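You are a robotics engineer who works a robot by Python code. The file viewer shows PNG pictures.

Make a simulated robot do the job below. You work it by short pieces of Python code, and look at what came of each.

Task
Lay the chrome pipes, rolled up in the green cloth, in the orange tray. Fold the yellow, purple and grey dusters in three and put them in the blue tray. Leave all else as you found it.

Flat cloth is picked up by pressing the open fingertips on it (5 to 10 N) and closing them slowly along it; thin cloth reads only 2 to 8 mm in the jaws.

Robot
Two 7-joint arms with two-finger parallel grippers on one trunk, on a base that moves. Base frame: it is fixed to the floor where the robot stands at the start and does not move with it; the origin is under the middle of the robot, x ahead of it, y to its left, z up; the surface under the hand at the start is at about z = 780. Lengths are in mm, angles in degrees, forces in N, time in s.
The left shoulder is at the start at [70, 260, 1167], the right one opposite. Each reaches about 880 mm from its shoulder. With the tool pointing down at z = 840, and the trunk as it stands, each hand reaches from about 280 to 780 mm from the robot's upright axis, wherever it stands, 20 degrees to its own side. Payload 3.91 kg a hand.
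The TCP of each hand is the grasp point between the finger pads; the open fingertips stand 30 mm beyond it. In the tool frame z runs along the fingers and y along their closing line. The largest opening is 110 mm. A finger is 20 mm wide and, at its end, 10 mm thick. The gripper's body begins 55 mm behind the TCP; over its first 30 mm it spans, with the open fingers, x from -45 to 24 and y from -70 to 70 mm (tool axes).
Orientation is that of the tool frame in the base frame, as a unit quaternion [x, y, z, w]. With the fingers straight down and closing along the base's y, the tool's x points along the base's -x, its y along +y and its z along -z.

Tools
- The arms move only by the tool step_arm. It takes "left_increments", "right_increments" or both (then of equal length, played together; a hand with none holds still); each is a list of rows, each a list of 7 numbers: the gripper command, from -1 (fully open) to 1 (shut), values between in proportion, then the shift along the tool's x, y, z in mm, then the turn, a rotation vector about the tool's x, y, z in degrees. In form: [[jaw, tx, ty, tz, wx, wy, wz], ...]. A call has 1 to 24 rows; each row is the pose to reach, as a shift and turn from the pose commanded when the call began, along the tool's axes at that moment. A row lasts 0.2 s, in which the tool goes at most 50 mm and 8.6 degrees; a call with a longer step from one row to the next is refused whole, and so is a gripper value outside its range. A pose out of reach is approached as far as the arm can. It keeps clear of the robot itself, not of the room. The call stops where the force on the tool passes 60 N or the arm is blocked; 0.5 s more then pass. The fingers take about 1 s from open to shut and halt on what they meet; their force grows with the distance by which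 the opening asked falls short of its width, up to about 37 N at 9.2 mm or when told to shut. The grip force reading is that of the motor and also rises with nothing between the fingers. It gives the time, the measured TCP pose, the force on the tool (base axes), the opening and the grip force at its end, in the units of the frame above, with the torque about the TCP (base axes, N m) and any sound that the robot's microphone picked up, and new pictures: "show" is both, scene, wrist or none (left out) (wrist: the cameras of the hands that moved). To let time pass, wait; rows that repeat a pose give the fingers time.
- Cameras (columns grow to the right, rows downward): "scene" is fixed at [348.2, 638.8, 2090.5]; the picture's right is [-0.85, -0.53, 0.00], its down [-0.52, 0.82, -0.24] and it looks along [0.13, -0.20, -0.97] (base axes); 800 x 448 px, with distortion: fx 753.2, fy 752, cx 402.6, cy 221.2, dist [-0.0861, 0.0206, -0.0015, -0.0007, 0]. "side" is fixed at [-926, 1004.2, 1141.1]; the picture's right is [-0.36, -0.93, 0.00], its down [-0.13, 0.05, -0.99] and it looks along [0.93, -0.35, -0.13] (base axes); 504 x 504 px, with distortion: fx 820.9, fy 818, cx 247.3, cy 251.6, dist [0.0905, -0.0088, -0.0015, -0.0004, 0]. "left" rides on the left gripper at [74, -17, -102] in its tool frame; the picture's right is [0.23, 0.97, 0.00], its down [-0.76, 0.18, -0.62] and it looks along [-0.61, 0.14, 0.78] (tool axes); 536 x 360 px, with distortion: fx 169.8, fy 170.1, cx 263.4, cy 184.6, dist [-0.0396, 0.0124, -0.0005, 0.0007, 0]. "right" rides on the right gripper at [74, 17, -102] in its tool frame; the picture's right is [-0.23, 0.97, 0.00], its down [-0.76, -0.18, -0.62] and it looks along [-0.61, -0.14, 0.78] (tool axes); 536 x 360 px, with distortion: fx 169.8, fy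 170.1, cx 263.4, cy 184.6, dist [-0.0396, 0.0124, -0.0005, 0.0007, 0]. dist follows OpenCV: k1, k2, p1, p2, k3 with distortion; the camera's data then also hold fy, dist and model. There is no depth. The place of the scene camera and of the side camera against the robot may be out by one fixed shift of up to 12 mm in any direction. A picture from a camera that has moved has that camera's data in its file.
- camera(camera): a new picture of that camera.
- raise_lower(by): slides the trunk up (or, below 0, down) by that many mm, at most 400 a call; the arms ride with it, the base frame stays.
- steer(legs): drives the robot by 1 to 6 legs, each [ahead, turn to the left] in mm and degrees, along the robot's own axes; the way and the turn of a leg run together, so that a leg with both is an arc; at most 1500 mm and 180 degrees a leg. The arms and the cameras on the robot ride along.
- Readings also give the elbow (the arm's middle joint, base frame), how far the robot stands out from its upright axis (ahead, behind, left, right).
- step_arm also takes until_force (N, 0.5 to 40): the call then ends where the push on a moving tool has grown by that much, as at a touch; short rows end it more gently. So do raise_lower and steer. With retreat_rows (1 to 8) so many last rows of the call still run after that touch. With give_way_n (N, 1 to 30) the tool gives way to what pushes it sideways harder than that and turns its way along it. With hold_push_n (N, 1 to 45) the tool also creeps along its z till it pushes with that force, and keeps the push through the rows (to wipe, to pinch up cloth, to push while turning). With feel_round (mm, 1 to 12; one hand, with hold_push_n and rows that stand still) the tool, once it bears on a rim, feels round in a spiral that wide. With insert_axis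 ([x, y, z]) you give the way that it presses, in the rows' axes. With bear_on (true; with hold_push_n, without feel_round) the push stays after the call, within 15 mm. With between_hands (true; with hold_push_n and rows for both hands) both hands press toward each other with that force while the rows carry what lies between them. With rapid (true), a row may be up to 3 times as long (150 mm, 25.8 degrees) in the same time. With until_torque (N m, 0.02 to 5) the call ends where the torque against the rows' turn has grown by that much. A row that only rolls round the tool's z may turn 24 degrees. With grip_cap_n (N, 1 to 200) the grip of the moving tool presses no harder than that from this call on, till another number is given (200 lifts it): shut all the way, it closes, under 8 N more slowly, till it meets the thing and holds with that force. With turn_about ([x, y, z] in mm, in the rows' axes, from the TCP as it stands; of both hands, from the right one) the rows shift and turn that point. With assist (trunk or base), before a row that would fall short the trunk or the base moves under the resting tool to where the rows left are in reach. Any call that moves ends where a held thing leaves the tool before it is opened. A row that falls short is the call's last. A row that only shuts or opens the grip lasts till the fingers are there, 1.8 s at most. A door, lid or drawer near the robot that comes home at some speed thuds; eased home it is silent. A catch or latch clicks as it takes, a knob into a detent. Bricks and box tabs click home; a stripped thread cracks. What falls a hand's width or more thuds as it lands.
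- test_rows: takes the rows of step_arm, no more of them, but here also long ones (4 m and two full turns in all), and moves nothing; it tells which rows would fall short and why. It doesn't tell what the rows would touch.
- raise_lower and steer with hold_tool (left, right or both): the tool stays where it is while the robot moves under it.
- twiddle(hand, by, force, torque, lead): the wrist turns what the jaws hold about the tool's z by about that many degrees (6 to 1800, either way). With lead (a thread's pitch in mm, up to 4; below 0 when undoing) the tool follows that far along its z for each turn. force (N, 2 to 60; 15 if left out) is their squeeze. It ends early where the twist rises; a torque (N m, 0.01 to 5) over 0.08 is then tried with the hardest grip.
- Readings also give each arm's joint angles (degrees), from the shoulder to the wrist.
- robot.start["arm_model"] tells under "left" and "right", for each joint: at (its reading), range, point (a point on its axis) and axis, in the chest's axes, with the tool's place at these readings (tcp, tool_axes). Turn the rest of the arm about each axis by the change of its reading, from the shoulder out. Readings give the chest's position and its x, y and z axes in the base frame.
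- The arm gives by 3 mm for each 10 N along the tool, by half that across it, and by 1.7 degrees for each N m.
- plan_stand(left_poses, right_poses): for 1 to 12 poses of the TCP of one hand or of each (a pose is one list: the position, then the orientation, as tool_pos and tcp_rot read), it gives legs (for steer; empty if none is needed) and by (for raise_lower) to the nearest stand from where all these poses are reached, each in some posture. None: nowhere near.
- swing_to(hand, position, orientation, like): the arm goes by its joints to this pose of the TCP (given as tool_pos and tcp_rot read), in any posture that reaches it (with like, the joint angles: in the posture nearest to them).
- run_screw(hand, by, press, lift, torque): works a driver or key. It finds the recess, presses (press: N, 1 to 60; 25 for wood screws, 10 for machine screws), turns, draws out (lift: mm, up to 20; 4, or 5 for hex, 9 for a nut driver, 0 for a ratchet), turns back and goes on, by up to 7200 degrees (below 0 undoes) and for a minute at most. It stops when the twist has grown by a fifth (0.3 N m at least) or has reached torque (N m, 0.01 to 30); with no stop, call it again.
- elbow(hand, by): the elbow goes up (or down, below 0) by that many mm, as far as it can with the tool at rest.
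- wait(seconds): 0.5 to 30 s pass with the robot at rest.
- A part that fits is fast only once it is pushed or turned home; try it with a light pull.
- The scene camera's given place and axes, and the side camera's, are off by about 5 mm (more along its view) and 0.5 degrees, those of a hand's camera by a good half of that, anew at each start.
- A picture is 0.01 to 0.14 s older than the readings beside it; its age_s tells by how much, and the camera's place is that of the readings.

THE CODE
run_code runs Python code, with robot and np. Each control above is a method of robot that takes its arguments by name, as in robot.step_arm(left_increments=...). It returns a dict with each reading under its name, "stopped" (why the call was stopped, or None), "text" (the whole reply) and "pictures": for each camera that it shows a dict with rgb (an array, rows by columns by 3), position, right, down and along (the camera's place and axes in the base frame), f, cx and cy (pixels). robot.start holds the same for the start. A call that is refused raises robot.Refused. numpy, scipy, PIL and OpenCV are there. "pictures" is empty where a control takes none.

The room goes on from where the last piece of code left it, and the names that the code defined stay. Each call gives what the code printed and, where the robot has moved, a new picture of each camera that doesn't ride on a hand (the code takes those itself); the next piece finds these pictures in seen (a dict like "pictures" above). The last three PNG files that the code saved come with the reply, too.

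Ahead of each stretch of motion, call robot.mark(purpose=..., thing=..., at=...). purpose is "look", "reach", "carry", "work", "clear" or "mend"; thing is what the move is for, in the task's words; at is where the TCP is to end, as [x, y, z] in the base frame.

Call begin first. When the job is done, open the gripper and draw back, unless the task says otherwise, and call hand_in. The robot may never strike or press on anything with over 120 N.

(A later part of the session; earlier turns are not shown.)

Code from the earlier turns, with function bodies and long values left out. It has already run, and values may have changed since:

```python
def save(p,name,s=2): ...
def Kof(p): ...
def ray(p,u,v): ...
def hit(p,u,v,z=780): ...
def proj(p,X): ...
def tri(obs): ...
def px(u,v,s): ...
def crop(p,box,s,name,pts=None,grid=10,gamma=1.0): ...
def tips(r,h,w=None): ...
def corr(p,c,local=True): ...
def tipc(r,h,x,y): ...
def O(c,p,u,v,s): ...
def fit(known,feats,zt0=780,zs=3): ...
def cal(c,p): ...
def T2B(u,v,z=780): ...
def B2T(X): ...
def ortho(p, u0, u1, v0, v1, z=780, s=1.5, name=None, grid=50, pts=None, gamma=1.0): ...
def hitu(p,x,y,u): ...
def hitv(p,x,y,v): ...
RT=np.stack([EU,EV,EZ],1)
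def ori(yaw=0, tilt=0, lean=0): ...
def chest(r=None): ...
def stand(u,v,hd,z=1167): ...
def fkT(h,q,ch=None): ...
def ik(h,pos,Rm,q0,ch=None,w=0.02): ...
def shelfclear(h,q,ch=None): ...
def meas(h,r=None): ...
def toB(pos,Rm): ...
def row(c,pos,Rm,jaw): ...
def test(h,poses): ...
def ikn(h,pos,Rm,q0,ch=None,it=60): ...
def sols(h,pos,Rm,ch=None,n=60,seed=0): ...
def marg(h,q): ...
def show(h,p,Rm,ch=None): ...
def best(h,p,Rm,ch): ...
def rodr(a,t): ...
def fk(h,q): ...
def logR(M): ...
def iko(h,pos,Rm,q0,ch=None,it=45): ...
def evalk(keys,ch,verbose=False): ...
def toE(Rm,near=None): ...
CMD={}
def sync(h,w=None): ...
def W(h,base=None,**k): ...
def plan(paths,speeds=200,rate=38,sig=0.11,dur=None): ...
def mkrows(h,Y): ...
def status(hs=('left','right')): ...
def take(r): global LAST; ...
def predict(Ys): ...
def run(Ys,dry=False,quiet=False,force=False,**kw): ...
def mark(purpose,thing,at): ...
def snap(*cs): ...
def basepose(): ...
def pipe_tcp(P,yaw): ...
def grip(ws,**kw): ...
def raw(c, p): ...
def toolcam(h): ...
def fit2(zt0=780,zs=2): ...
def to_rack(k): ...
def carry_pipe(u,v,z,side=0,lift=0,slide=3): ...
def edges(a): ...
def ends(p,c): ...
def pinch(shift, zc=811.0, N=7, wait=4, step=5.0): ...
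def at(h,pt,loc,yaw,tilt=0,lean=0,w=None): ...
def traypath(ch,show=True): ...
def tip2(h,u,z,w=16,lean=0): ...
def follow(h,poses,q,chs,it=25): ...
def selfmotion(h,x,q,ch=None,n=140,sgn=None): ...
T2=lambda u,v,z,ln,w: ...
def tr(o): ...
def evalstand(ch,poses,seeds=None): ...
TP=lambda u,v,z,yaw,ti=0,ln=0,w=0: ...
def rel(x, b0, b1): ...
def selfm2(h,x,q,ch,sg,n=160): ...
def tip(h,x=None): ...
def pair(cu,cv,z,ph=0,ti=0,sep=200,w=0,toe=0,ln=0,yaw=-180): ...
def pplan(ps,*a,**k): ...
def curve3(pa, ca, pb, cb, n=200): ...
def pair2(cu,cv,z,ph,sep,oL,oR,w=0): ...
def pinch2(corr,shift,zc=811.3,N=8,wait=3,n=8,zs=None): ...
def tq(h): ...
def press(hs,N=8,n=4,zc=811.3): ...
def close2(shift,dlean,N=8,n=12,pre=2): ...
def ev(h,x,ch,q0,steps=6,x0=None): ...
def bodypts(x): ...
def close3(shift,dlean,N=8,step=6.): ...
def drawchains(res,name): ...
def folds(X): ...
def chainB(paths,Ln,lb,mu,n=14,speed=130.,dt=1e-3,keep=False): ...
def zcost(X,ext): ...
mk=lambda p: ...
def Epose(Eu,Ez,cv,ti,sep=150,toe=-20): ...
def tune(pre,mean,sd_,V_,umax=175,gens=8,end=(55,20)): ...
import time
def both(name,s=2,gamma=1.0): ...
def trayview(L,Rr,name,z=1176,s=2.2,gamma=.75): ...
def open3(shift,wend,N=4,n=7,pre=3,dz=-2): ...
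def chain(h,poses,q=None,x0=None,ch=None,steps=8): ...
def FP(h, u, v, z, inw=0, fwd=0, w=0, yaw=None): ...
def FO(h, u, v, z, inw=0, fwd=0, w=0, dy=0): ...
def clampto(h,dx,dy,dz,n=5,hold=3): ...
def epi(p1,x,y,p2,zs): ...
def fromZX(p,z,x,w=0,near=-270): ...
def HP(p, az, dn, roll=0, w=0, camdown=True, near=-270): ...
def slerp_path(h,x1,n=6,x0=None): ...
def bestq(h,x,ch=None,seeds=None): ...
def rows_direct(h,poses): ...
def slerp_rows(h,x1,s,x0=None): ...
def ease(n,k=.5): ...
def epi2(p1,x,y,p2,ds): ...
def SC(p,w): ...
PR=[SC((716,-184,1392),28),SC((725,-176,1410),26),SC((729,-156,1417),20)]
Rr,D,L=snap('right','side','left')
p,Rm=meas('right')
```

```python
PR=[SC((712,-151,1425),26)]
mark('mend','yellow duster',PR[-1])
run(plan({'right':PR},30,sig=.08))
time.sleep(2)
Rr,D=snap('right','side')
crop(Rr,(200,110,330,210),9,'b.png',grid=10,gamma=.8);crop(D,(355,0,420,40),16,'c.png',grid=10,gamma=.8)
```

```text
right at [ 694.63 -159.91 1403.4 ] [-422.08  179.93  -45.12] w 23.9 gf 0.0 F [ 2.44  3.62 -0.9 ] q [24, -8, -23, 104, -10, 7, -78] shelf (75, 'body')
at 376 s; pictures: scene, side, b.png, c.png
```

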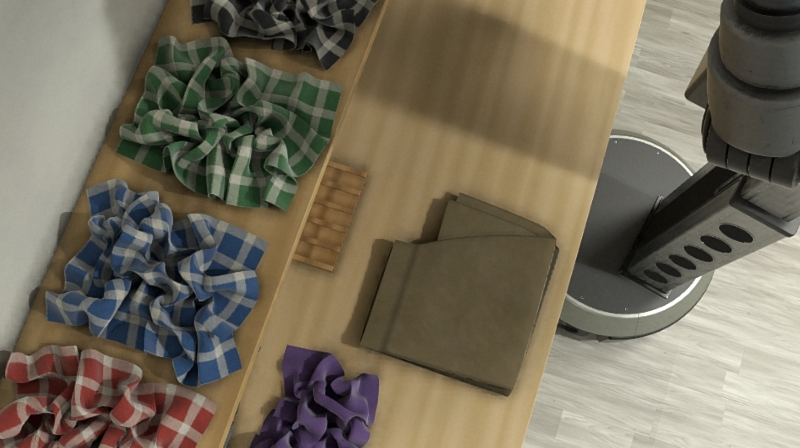

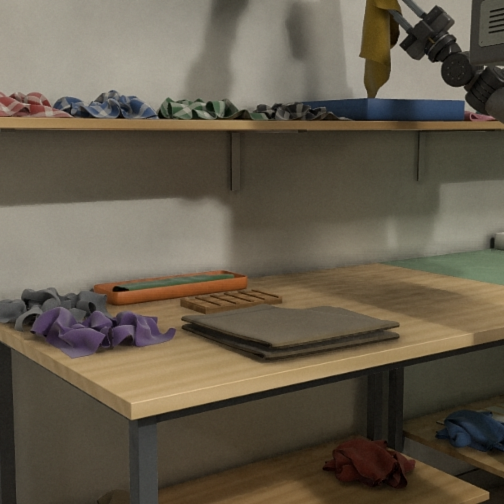

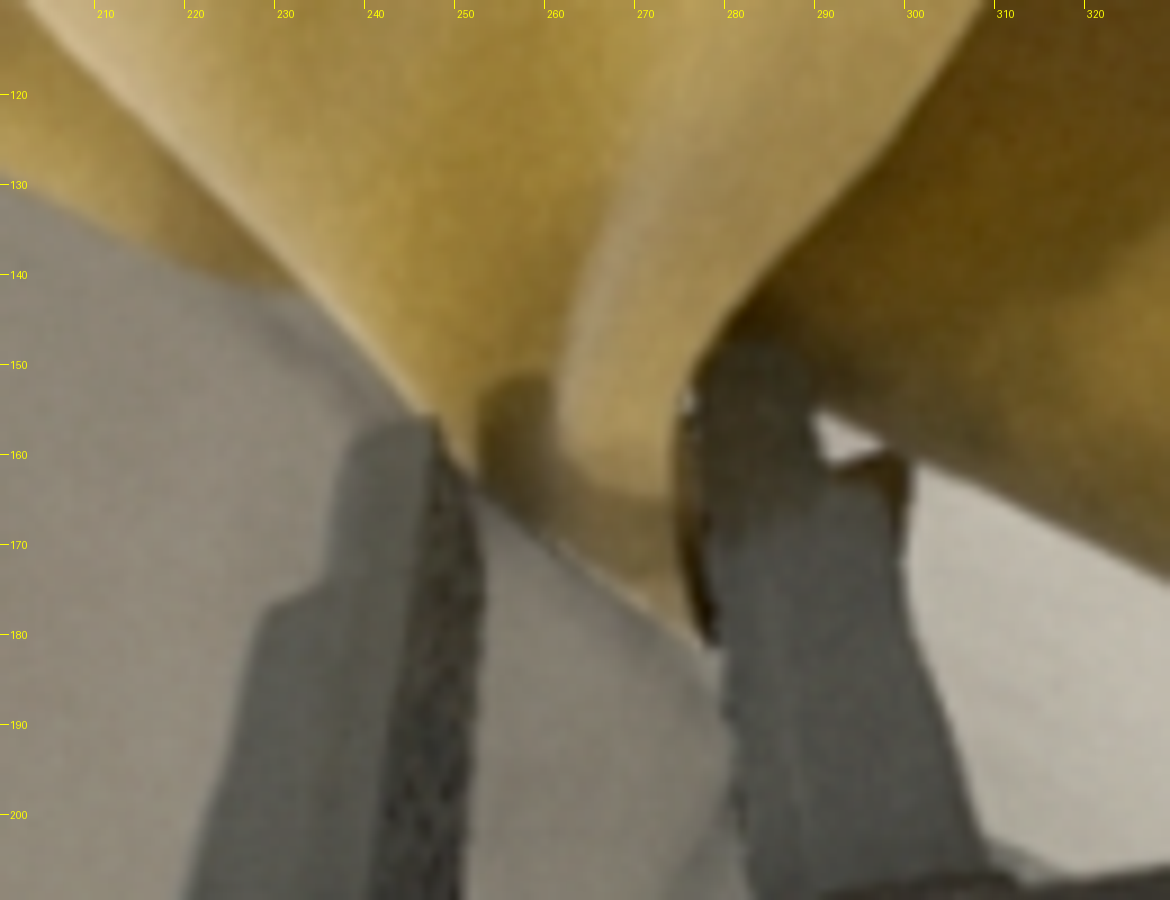

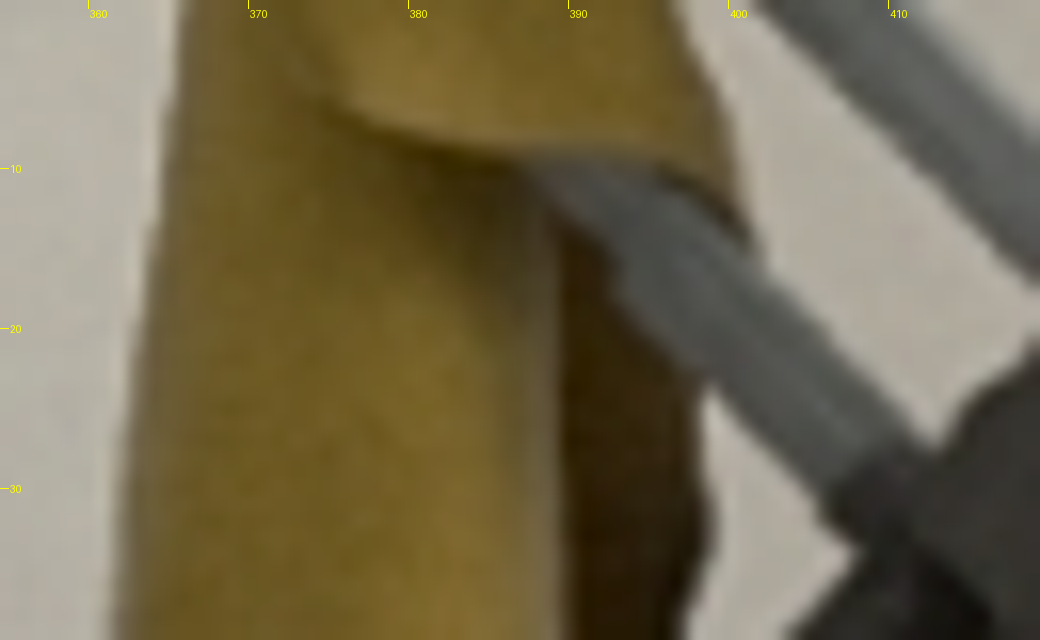

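```python
PR=[SC((711,-148,1418),26),SC((708,-122,1420),26)]
mark('mend','yellow duster',PR[-1])
run(plan({'right':PR},50,sig=.06))
time.sleep(2)
Rr,D=snap('right','side')
crop(Rr,(200,110,330,210),9,'b.png',grid=10,gamma=.8);crop(D,(350,0,415,40),16,'c.png',grid=10,gamma=.8)
```

```text
right at [ 690.93 -131.18 1397.9 ] [-422.08  179.93  -45.12] w 23.9 gf 0.1 F [ 1.88  3.86 -0.9 ] q [24, -9, -28, 103, -5, 8, -80] shelf (71, 'body')
at 379 s; pictures: scene, side, b.png, c.png
```

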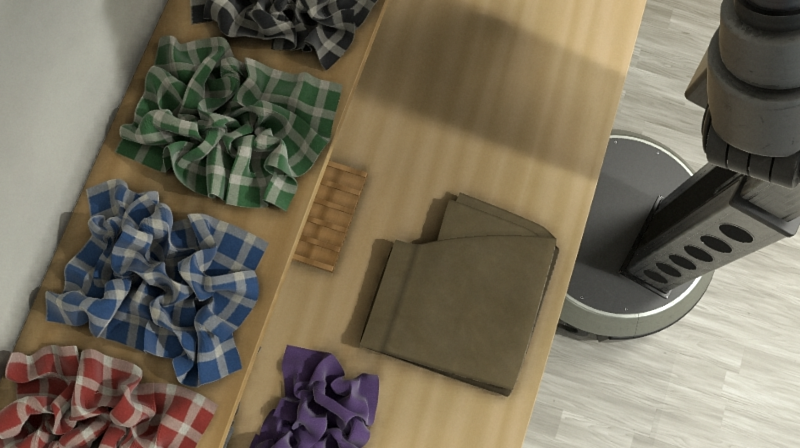

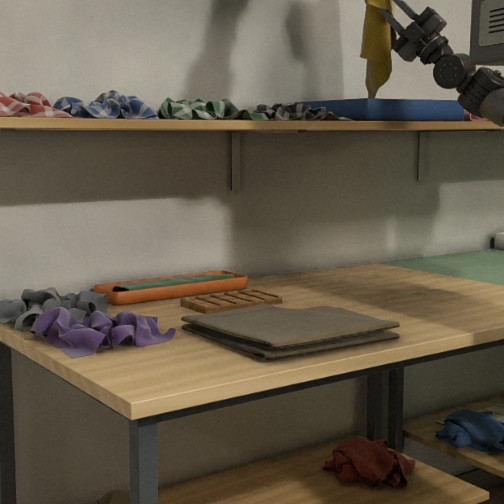

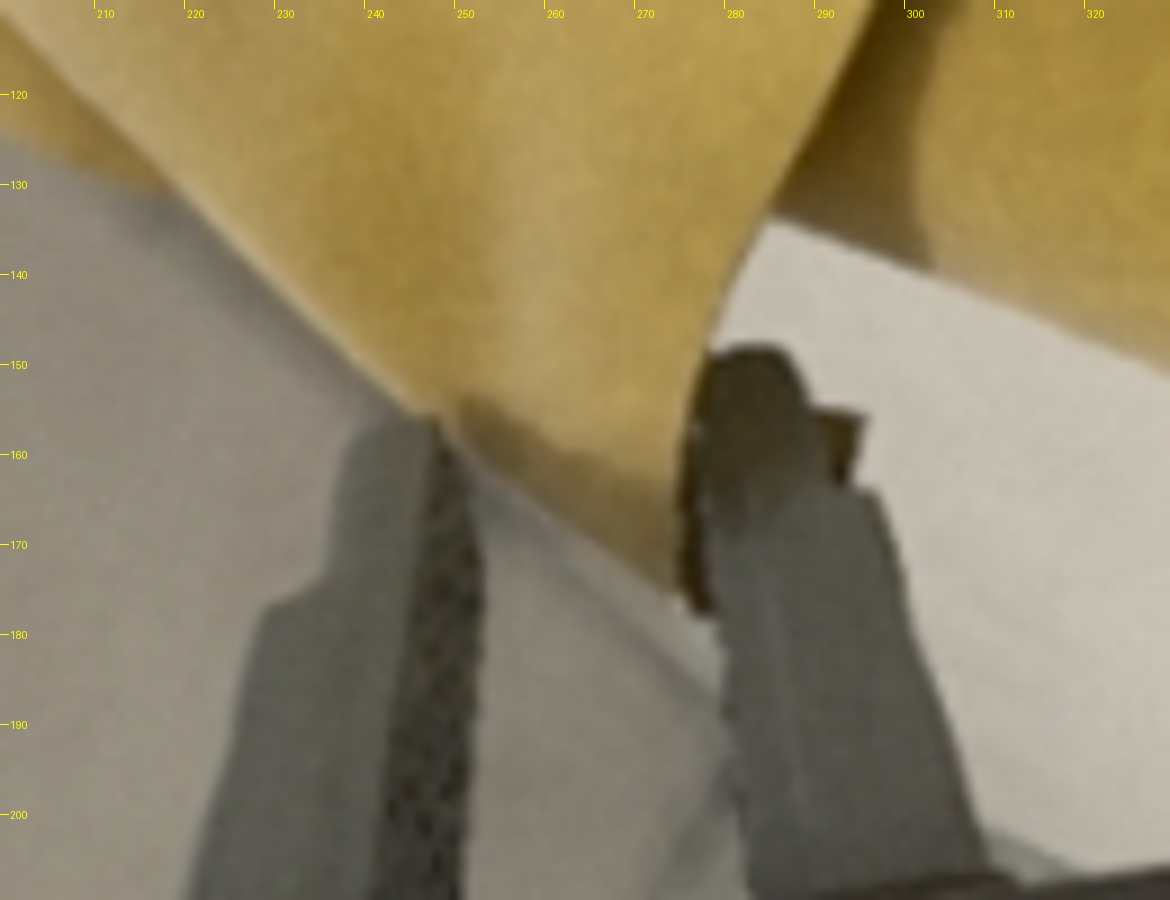

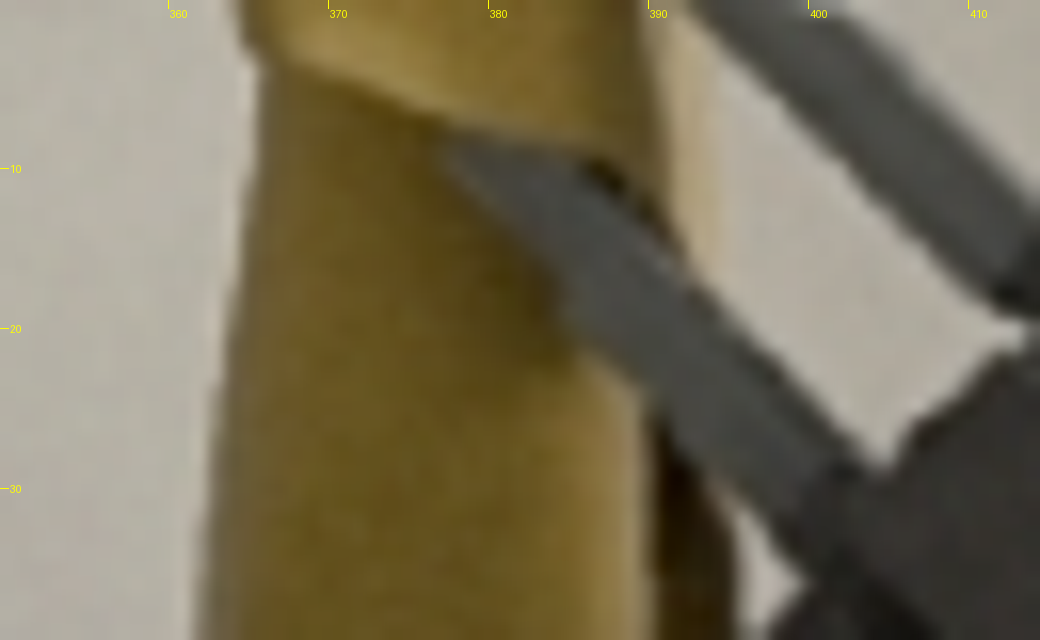

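```python
PR=[SC((709,-119,1413),26),SC((712,-96,1419),26)]
mark('mend','yellow duster',PR[-1])
run(plan({'right':PR},50,sig=.06))
time.sleep(2)
Rr,D=snap('right','side')
crop(Rr,(200,90,350,210),8,'b.png',grid=10,gamma=.8);crop(D,(345,0,410,40),16,'c.png',grid=10,gamma=.8)
```

```text
right at [ 694.75 -104.93 1397.7 ] [-422.11 -179.99  -44.98] w 23.9 gf 0.0 F [ 2.37  3.74 -0.9 ] q [26, -10, -33, 100, 0, 8, -81] shelf (70, 'body')
at 382 s; pictures: scene, side, b.png, c.png
```

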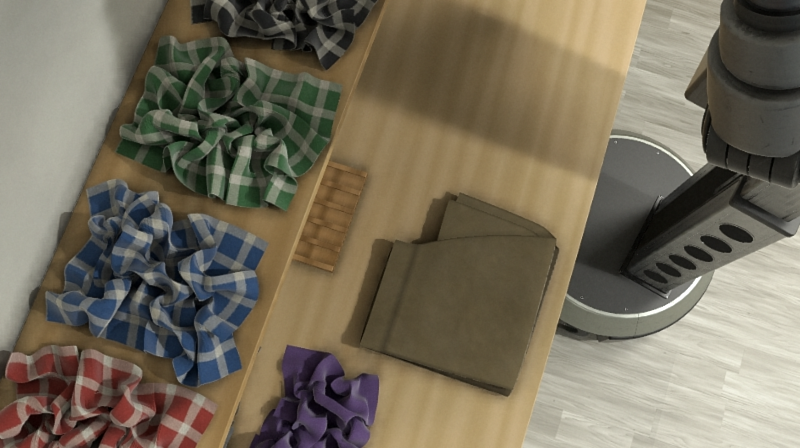

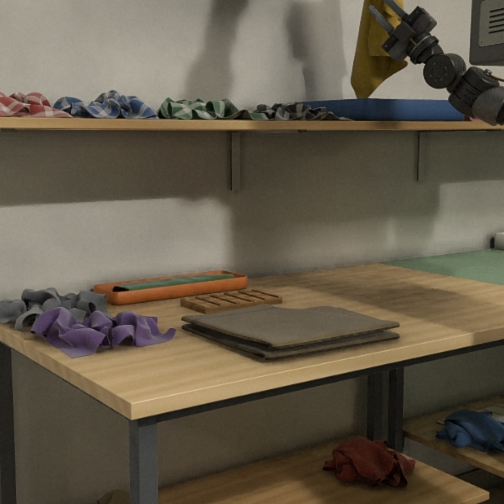

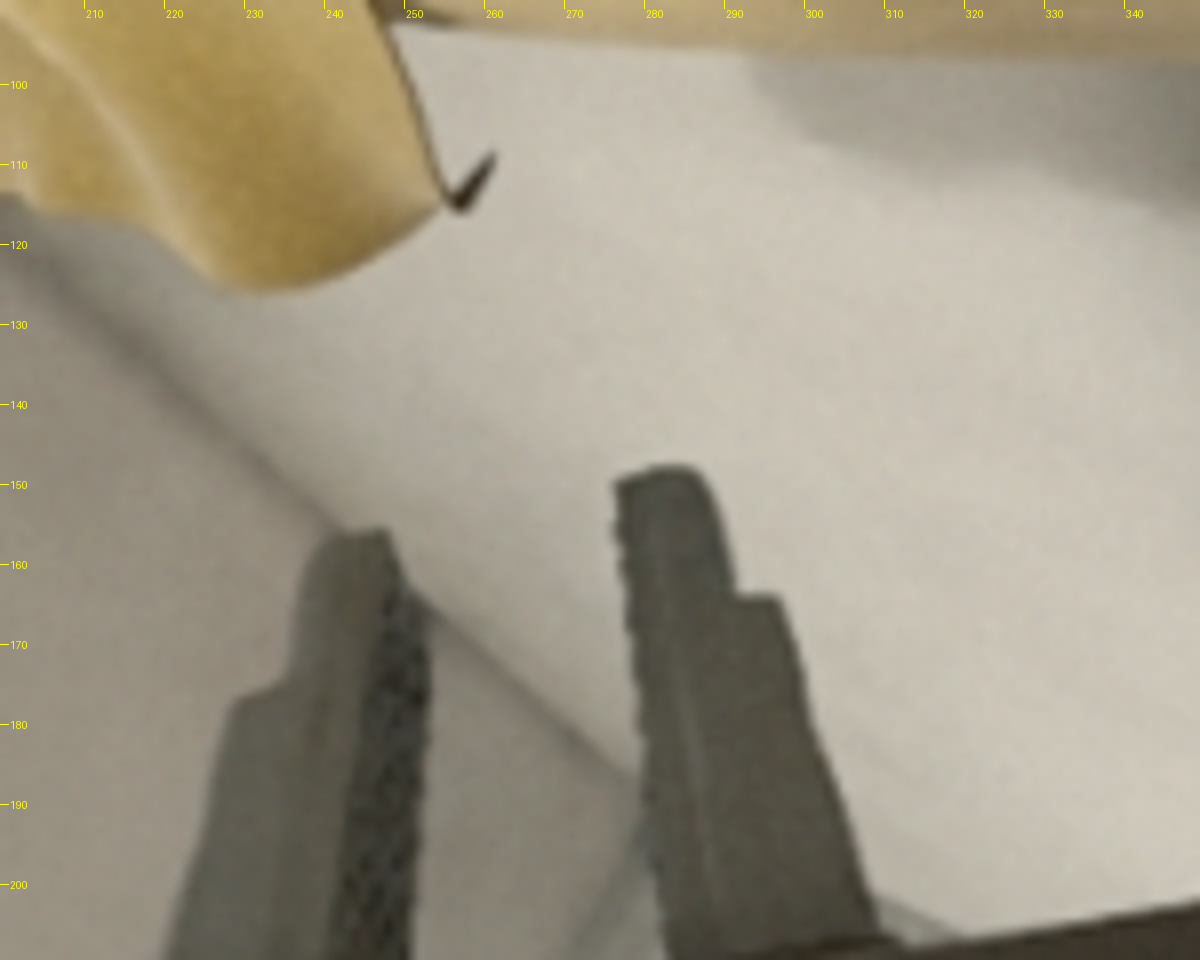

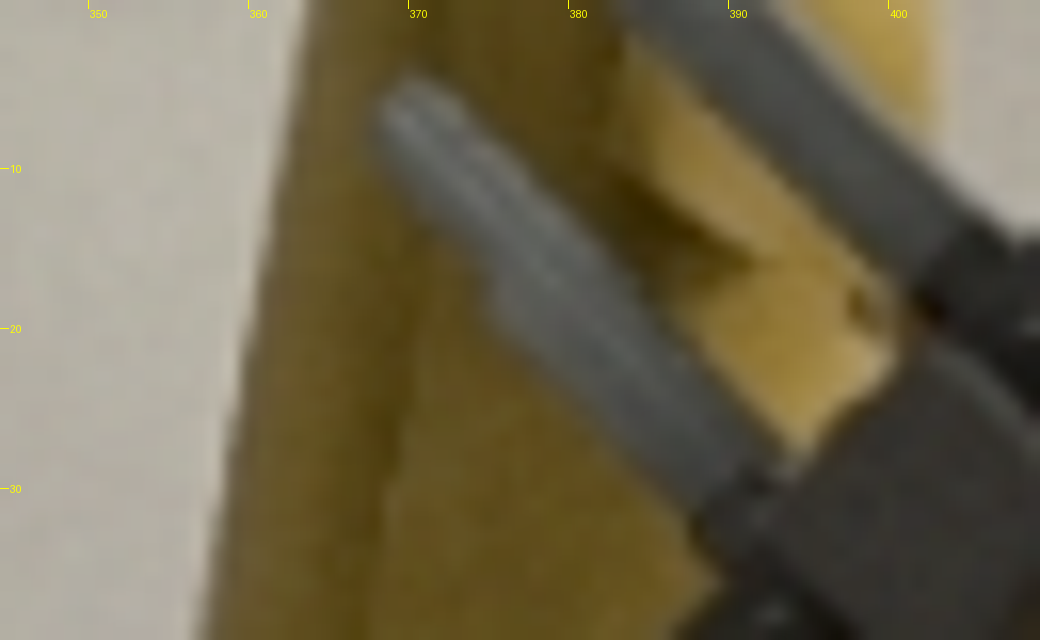

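```python
time.sleep(2.5)
Rr,D,L=snap('right','side','left')
crop(Rr,(130,0,400,200),5,'b.png',grid=10,gamma=.8);crop(D,(345,0,440,105),9,'c.png',grid=10,gamma=.8)
```

```text
at 383 s; pictures: b.png, c.png
```

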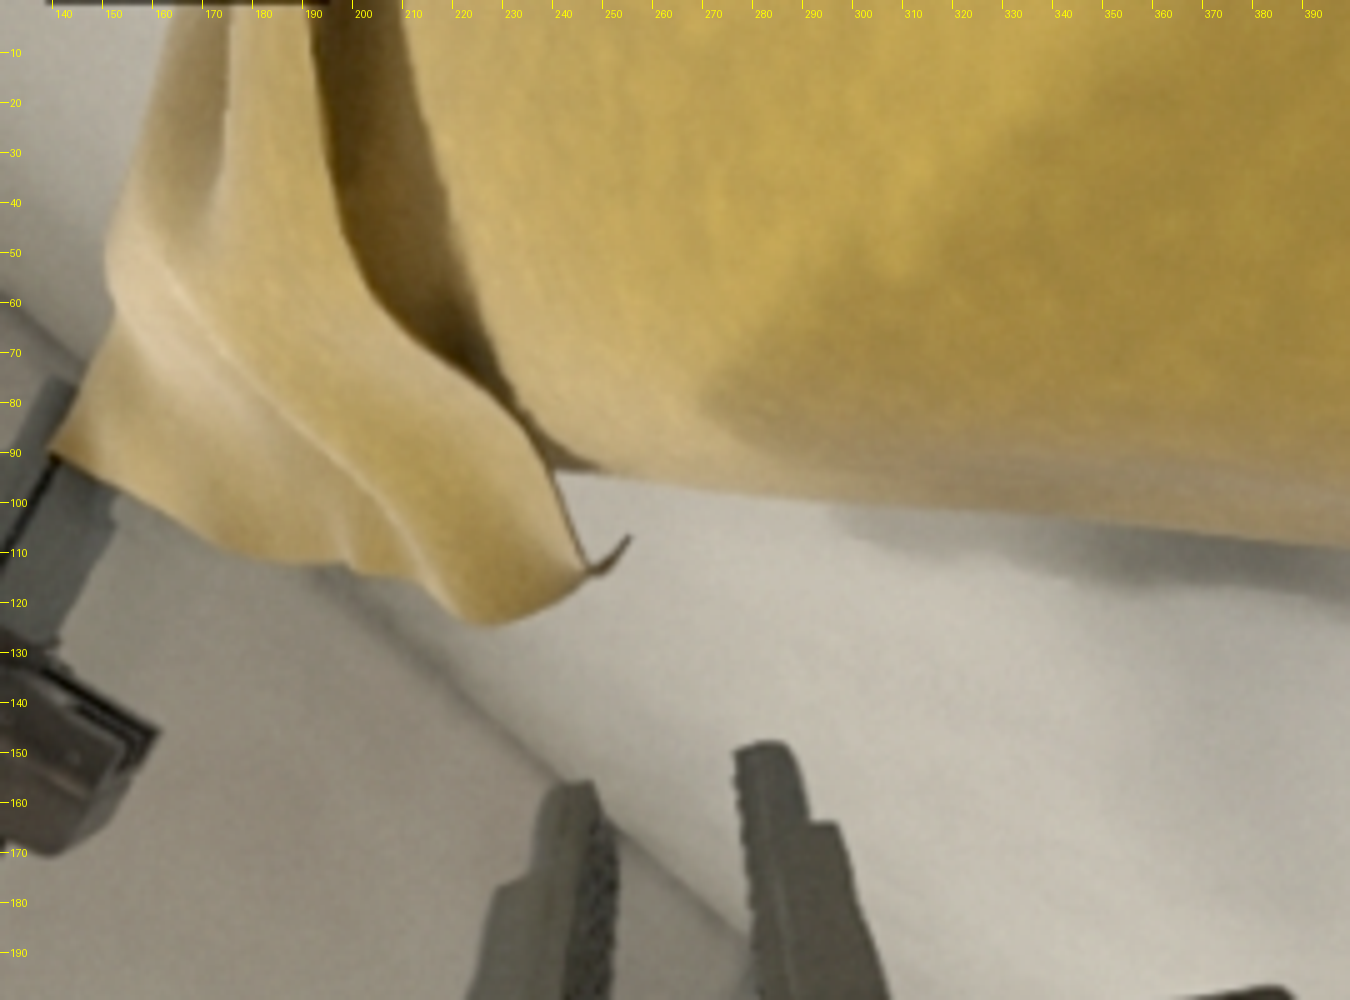

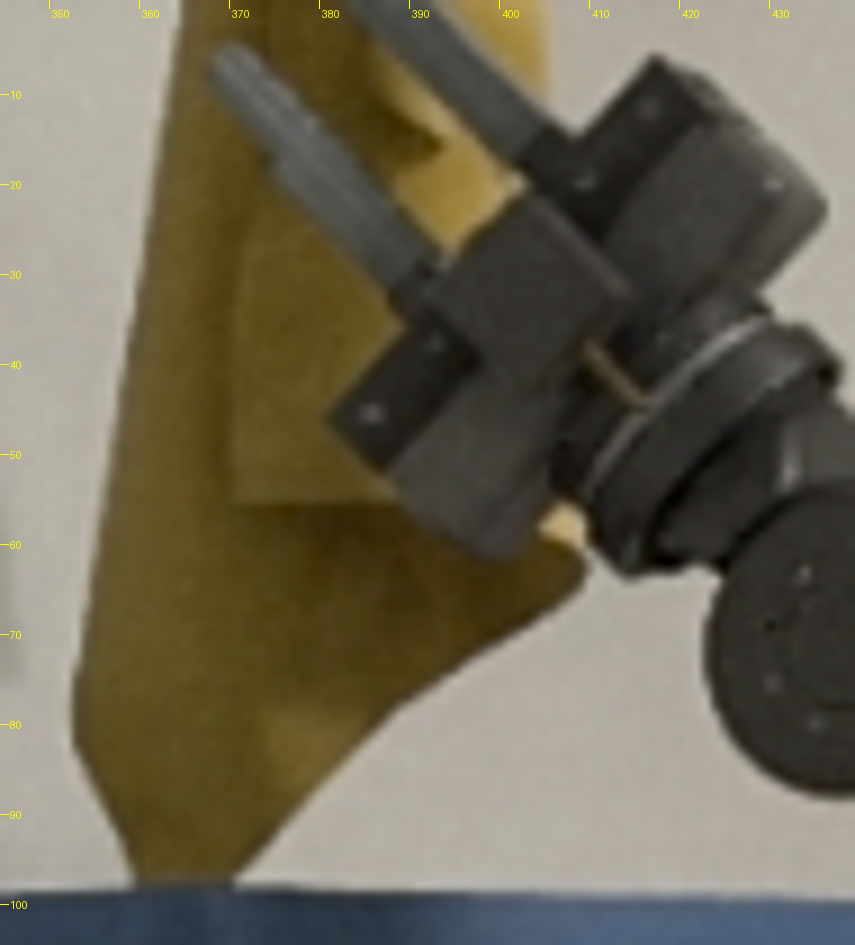

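```python
for xy in [(255.5,107),(248,114.5),(238,90),(225,75),(202,55),(226,124),(250,94)]:
    print(xy)
    for a in epi2(Rr,*xy,D,[115,125,135,145,155,170]): print('   ',a,round(np.linalg.norm(np.array(a[0])-tip('left'))))
crop(D,(365,0,415,30),20,'c.png',grid=10,gamma=.8);print(B2T(Rr['position']))
```

```text
(255.5, 107)
    ([727.0, -147.0, 1399.0], [387.5, 11.1]) 249
    ([732.0, -142.0, 1406.0], [384.6, 7.6]) 242
    ([736.0, -137.0, 1414.0], [381.7, 4.1]) 234
    ([740.0, -132.0, 1421.0], [378.8, 0.7]) 228
    ([745.0, -127.0, 1429.0], [375.9, -2.8]) 220
    ([752.0, -120.0, 1440.0], [371.5, -8.0]) 211
(248, 114.5)
    ([721.0, -146.0, 1401.0], [389.3, 9.3]) 248
    ([725.0, -141.0, 1409.0], [386.6, 5.7]) 240
    ([729.0, -137.0, 1417.0], [383.8, 2.1]) 232
    ([733.0, -132.0, 1425.0], [381.0, -1.6]) 224
    ([737.0, -127.0, 1433.0], [378.3, -5.2]) 217
    ([743.0, -120.0, 1444.0], [374.1, -10.7]) 207
(238, 90)
    ([728.0, -159.0, 1405.0], [391.2, 8.7]) 242
    ([733.0, -155.0, 1413.0], [388.7, 5.0]) 234
    ([737.0, -151.0, 1421.0], [386.1, 1.4]) 226
    ([742.0, -148.0, 1429.0], [383.5, -2.3]) 218
    ([746.0, -144.0, 1437.0], [381.0, -6.0]) 210
    ([753.0, -138.0, 1449.0], [377.1, -11.5]) 199
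(225, 75)
    ([730.0, -168.0, 1408.0], [394.0, 7.6]) 238
    ([734.0, -166.0, 1416.0], [391.7, 3.8]) 230
    ([739.0, -163.0, 1425.0], [389.4, 0.1]) 221
    ([743.0, -160.0, 1433.0], [387.0, -3.7]) 213
    ([748.0, -157.0, 1441.0], [384.7, -7.4]) 205
    ([755.0, -152.0, 1454.0], [381.2, -13.0]) 192
(202, 55)
    ([729.0, -182.0, 1412.0], [398.7, 6.0]) 235
    ([733.0, -180.0, 1421.0], [396.8, 2.1]) 225
    ([738.0, -178.0, 1430.0], [394.9, -1.7]) 216
    ([742.0, -177.0, 1438.0], [393.0, -5.6]) 208
    ([747.0, -175.0, 1447.0], [391.1, -9.5]) 198
    ([754.0, -172.0, 1460.0], [388.3, -15.2]) 185
(226, 124)
    ([709.0, -151.0, 1409.0], [394.9, 5.1]) 241
    ([712.0, -147.0, 1418.0], [392.6, 1.1]) 232
    ([715.0, -142.0, 1426.0], [390.3, -2.9]) 224
    ([718.0, -138.0, 1435.0], [388.1, -7.0]) 216
    ([721.0, -133.0, 1443.0], [385.8, -11.0]) 208
    ([725.0, -127.0, 1456.0], [382.3, -17.1]) 196
(250, 94)
    ([731.0, -153.0, 1400.0], [388.6, 10.6]) 247
    ([735.0, -149.0, 1408.0], [385.8, 7.1]) 239
    ([740.0, -145.0, 1416.0], [383.0, 3.6]) 231
    ([745.0, -141.0, 1424.0], [380.2, 0.1]) 223
    ([750.0, -136.0, 1431.0], [377.4, -3.4]) 217
    ([757.0, -130.0, 1443.0], [373.2, -8.6]) 206
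[ 676.18 -202.38 1311.84]
at 383 s; pictures: c.png
```

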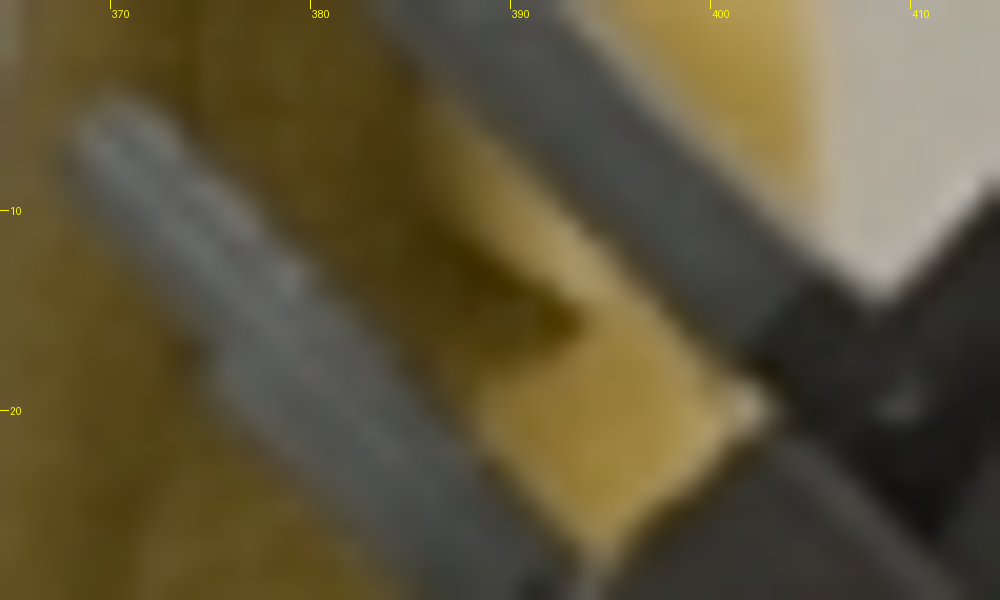

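```python
PR=[SC((704,-118,1394),26),SC((711,-158,1387),26),SC((721,-154,1401),26),SC((730,-147,1420),24)]
mark('mend','yellow duster',PR[-1])
run(plan({'right':PR},[70,70,45,45],sig=.07))
time.sleep(1.5)
Rr,D=snap('right','side')
crop(Rr,(200,90,350,210),8,'b.png',grid=10,gamma=.8);crop(D,(355,0,420,40),16,'c.png',grid=10,gamma=.8)
```

```text
right at [ 712.98 -156.52 1398.3 ] [-422.08  179.93  -45.12] w 23.9 gf 0.1 F [ 2.15  3.69 -0.9 ] q [28, -5, -29, 100, -2, 10, -75] shelf (66, 'j5')
at 386 s; pictures: scene, side, b.png, c.png
```

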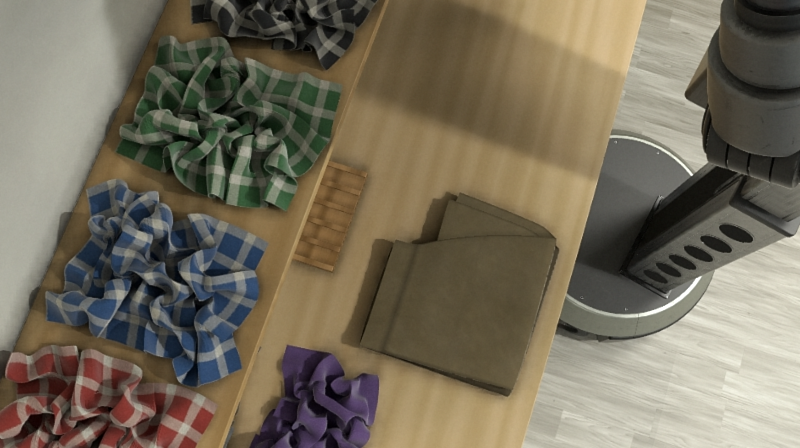

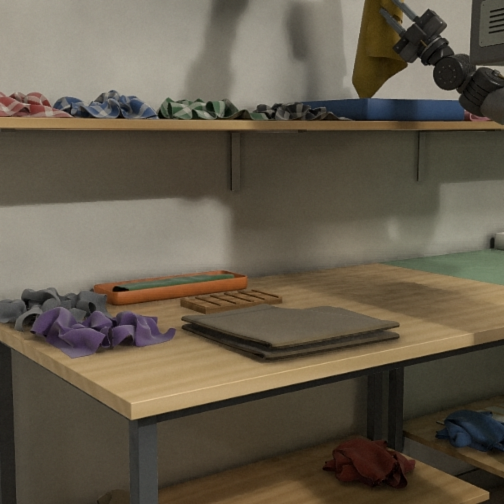

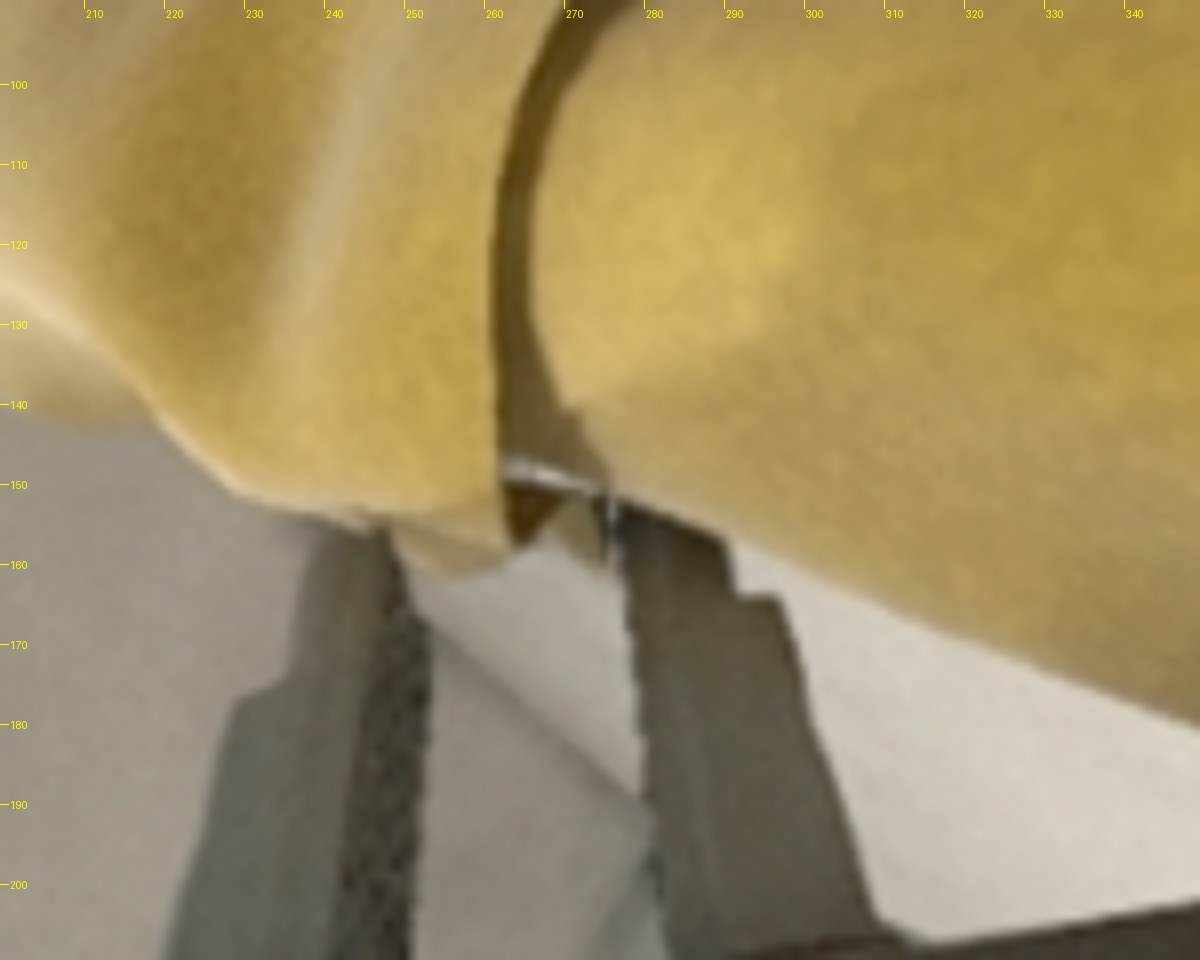

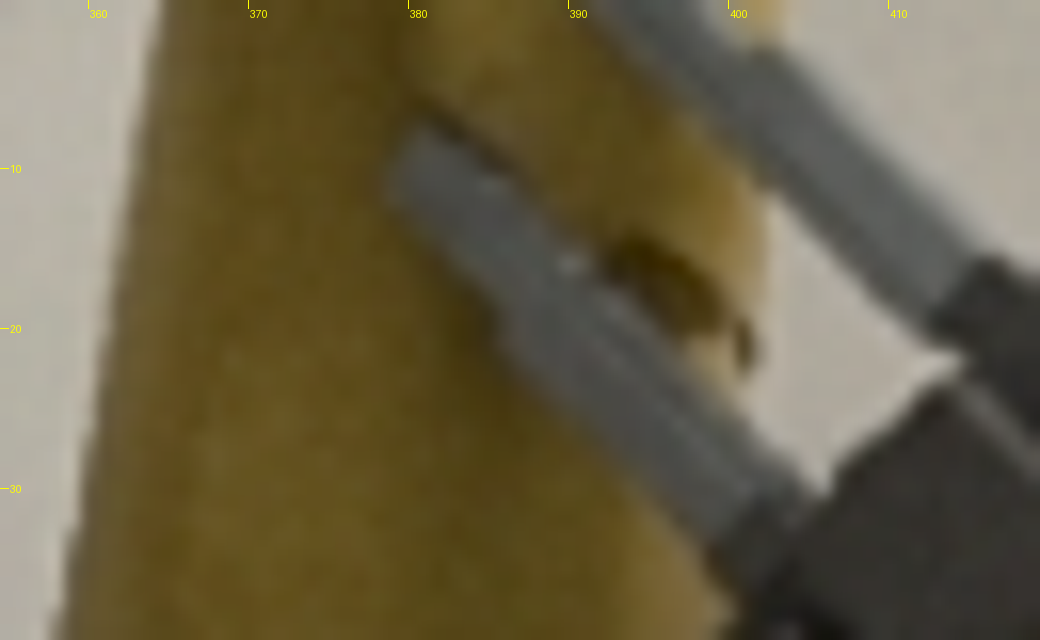

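```python
p,Rm=meas('right')
def tool(X): return (Rm.T@(np.array(X)-p)).round()
for xy in [(275,161),(269,151),(263,158),(261,130),(256,161)]:
    print(xy)
    for a in epi2(Rr,*xy,D,[125,140,150,160,170,180]): print('   ',a,tool(a[0]))
print(B2T(Rr['position']))
for y in (-12,12):
  for x in (-10,10): print(y,x,proj(Rr,RT@(p+Rm@np.array([x,y,30]))).round(),proj(D,RT@(p+Rm@np.array([x,y,30]))).round(1))
```

```text
(275, 161)
    ([727.0, -164.0, 1393.0], [392.9, 14.3]) [13. 10.  3.]
    ([731.0, -153.0, 1402.0], [388.3, 9.7]) [ 5. 10. 15.]
    ([734.0, -146.0, 1409.0], [385.2, 6.6]) [ 1.  9. 24.]
    ([737.0, -139.0, 1415.0], [382.1, 3.4]) [-4.  9. 33.]
    ([739.0, -131.0, 1422.0], [379.0, 0.3]) [-10.   8.  41.]
    ([742.0, -124.0, 1428.0], [375.8, -2.9]) [-15.   8.  50.]
(269, 151)
    ([731.0, -170.0, 1397.0], [393.7, 12.6]) [20.  8.  6.]
    ([736.0, -160.0, 1408.0], [389.2, 7.7]) [14.  6. 20.]
    ([739.0, -153.0, 1414.0], [386.1, 4.5]) [ 9.  6. 29.]
    ([742.0, -146.0, 1421.0], [383.1, 1.2]) [ 4.  5. 38.]
    ([744.0, -139.0, 1428.0], [380.1, -2.0]) [-1.  4. 46.]
    ([747.0, -133.0, 1435.0], [377.0, -5.3]) [-5.  3. 55.]
(263, 158)
    ([725.0, -169.0, 1399.0], [395.6, 11.3]) [17.  3.  4.]
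    ([729.0, -159.0, 1410.0], [391.3, 6.2]) [10.  1. 17.]
    ([731.0, -152.0, 1417.0], [388.4, 2.8]) [ 4. -1. 26.]
    ([733.0, -146.0, 1424.0], [385.5, -0.5]) [ 0. -2. 34.]
    ([736.0, -139.0, 1431.0], [382.6, -3.9]) [-5. -3. 43.]
    ([738.0, -132.0, 1438.0], [379.7, -7.4]) [-10.  -4.  52.]
(261, 130)
    ([740.0, -181.0, 1403.0], [394.6, 10.7]) [34.  5. 12.]
    ([745.0, -172.0, 1414.0], [390.2, 5.6]) [29.  4. 26.]
    ([749.0, -167.0, 1422.0], [387.3, 2.3]) [26.  2. 36.]
    ([753.0, -161.0, 1429.0], [384.4, -1.1]) [23.  2. 45.]
    ([756.0, -155.0, 1436.0], [381.4, -4.5]) [19.  1. 54.]
    ([760.0, -149.0, 1443.0], [378.5, -7.9]) [15.  0. 63.]
(256, 161)
    ([720.0, -171.0, 1402.0], [397.6, 9.7]) [16. -3.  2.]
    ([724.0, -161.0, 1413.0], [393.5, 4.4]) [ 9. -5. 16.]
    ([726.0, -154.0, 1420.0], [390.8, 0.9]) [ 4. -6. 24.]
    ([728.0, -148.0, 1428.0], [388.1, -2.6]) [-1. -9. 33.]
    ([730.0, -141.0, 1435.0], [385.3, -6.2]) [ -6. -10.  42.]
    ([732.0, -135.0, 1442.0], [382.6, -9.7]) [-10. -12.  50.]
[ 693.94 -253.35 1312.34]
-12 -10 [[255. 171.]] [[388.8  -3.5]]
-12 10 [[249. 153.]] [[391.5  -2.2]]
12 -10 [[280. 167.]] [[381.1   5.2]]
12 10 [[276. 147.]] [[383.9   6.4]]
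at 386 s; pictures: none, as the robot has not moved
```

```python
def TS(h,d,w=None,base=None):
    x=(CMD[h] if base is None else base).copy();x[:3]+=ori(*x[3:6])@np.array(d,float)
    if w is not None: x[6]=w
    return x
PR=[TS('right',(0,-1,2),36),TS('right',(2,-2,12),36)]
mark('mend','yellow duster',PR[-1])
run(plan({'right':PR},30,sig=.05,dur=[.4,0]))
time.sleep(1)
Rr,D=snap('right','side')
crop(Rr,(200,90,350,210),8,'b.png',grid=10,gamma=.8);crop(D,(355,0,420,40),16,'c.png',grid=10,gamma=.8)
```

```text
right at [ 719.96 -154.54 1408.1 ] [-422.08  179.93  -45.12] w 35.9 gf 0.2 F [ 2.3   3.86 -0.8 ] q [30, -5, -29, 99, -2, 9, -75] shelf (66, 'j5')
at 392 s; pictures: scene, side, b.png, c.png
```

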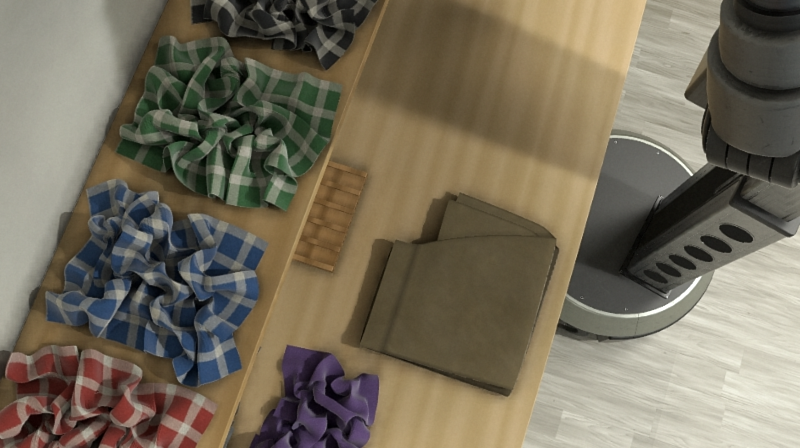

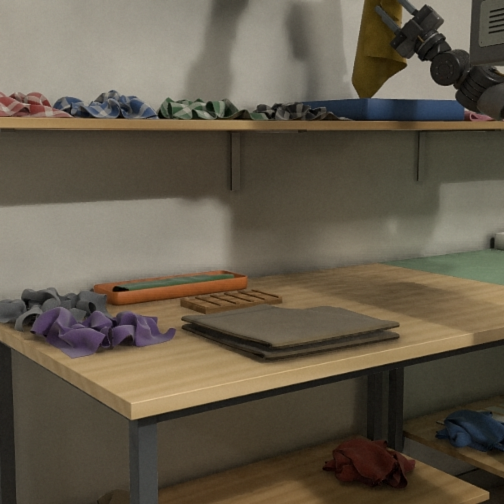

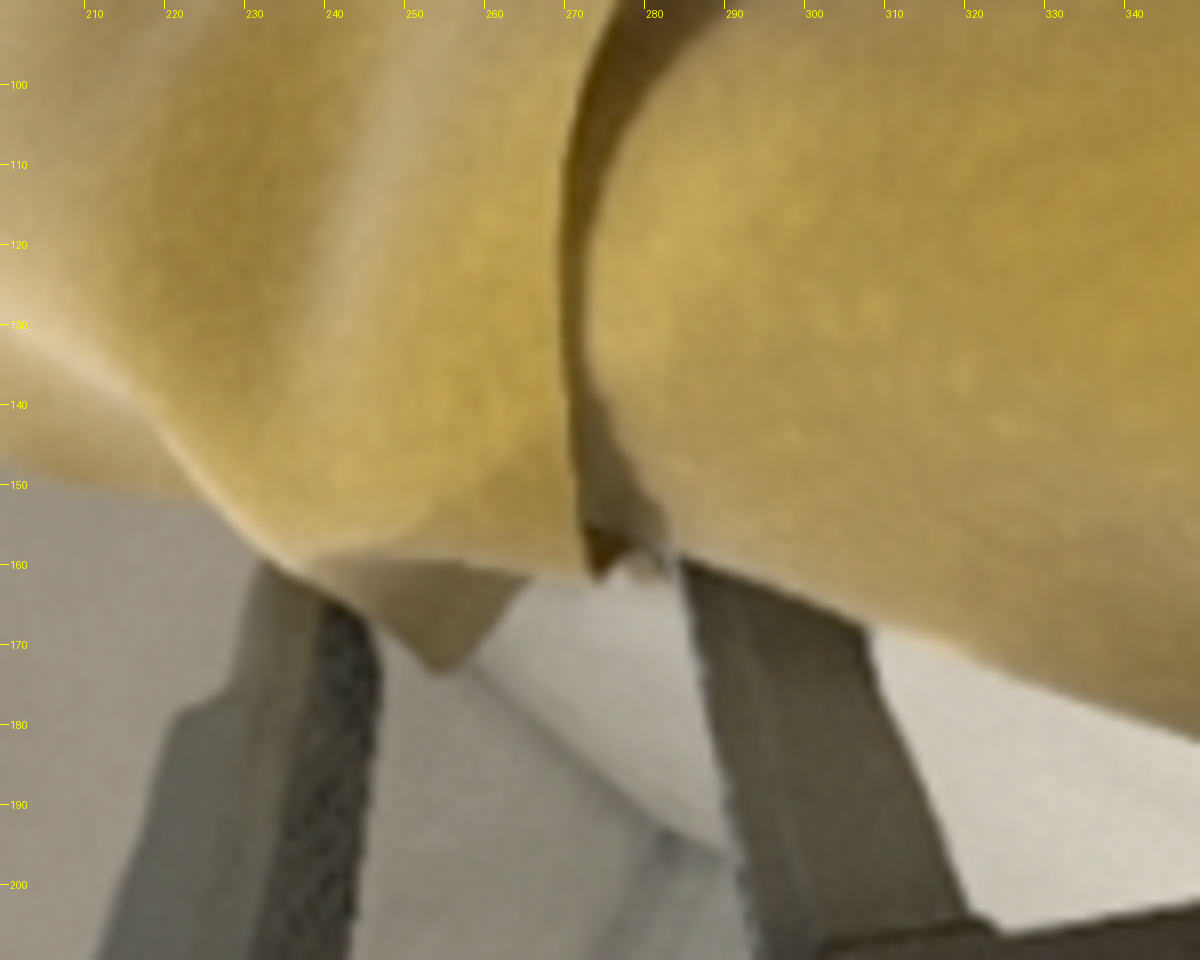

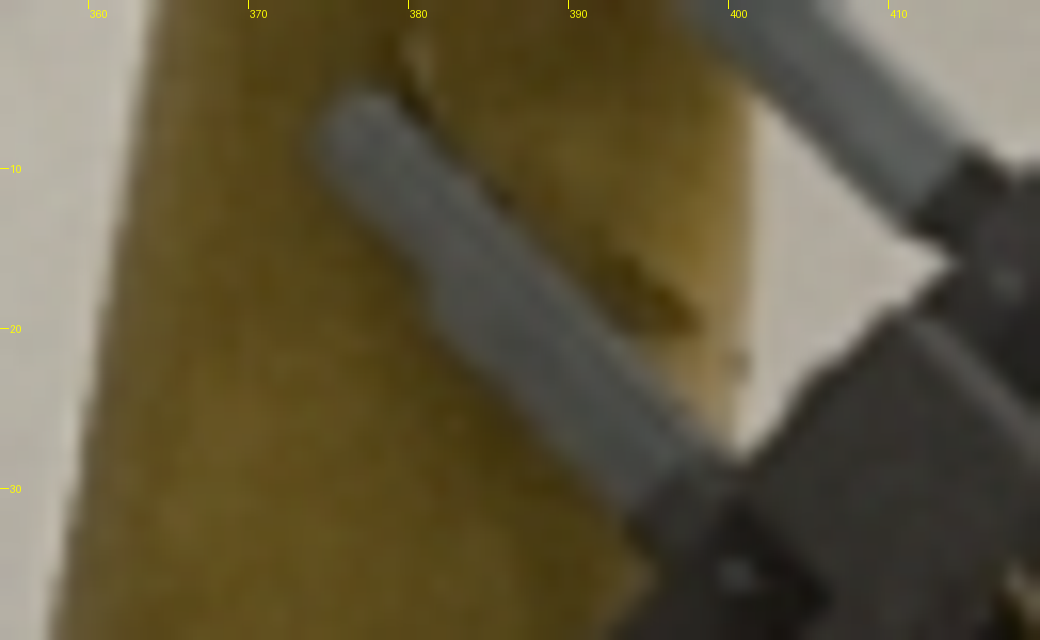

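```python
mark('mend','yellow duster',CMD['right'])
clampto('right',-2,-2,3,n=4,hold=4)
Rr,D=snap('right','side')
crop(Rr,(200,90,350,210),8,'b.png',grid=10,gamma=.8);crop(D,(355,0,420,40),16,'c.png',grid=10,gamma=.8)
```

```text
right at [ 719.21 -153.02 1412.1 ] [-422.08  179.93  -45.12] w 2.3 gf 26.7 F [2.27 3.76 0.5 ] q [30, -6, -29, 99, -1, 8, -75] shelf (68, 'j5')
at 394 s; pictures: scene, side, b.png, c.png
```

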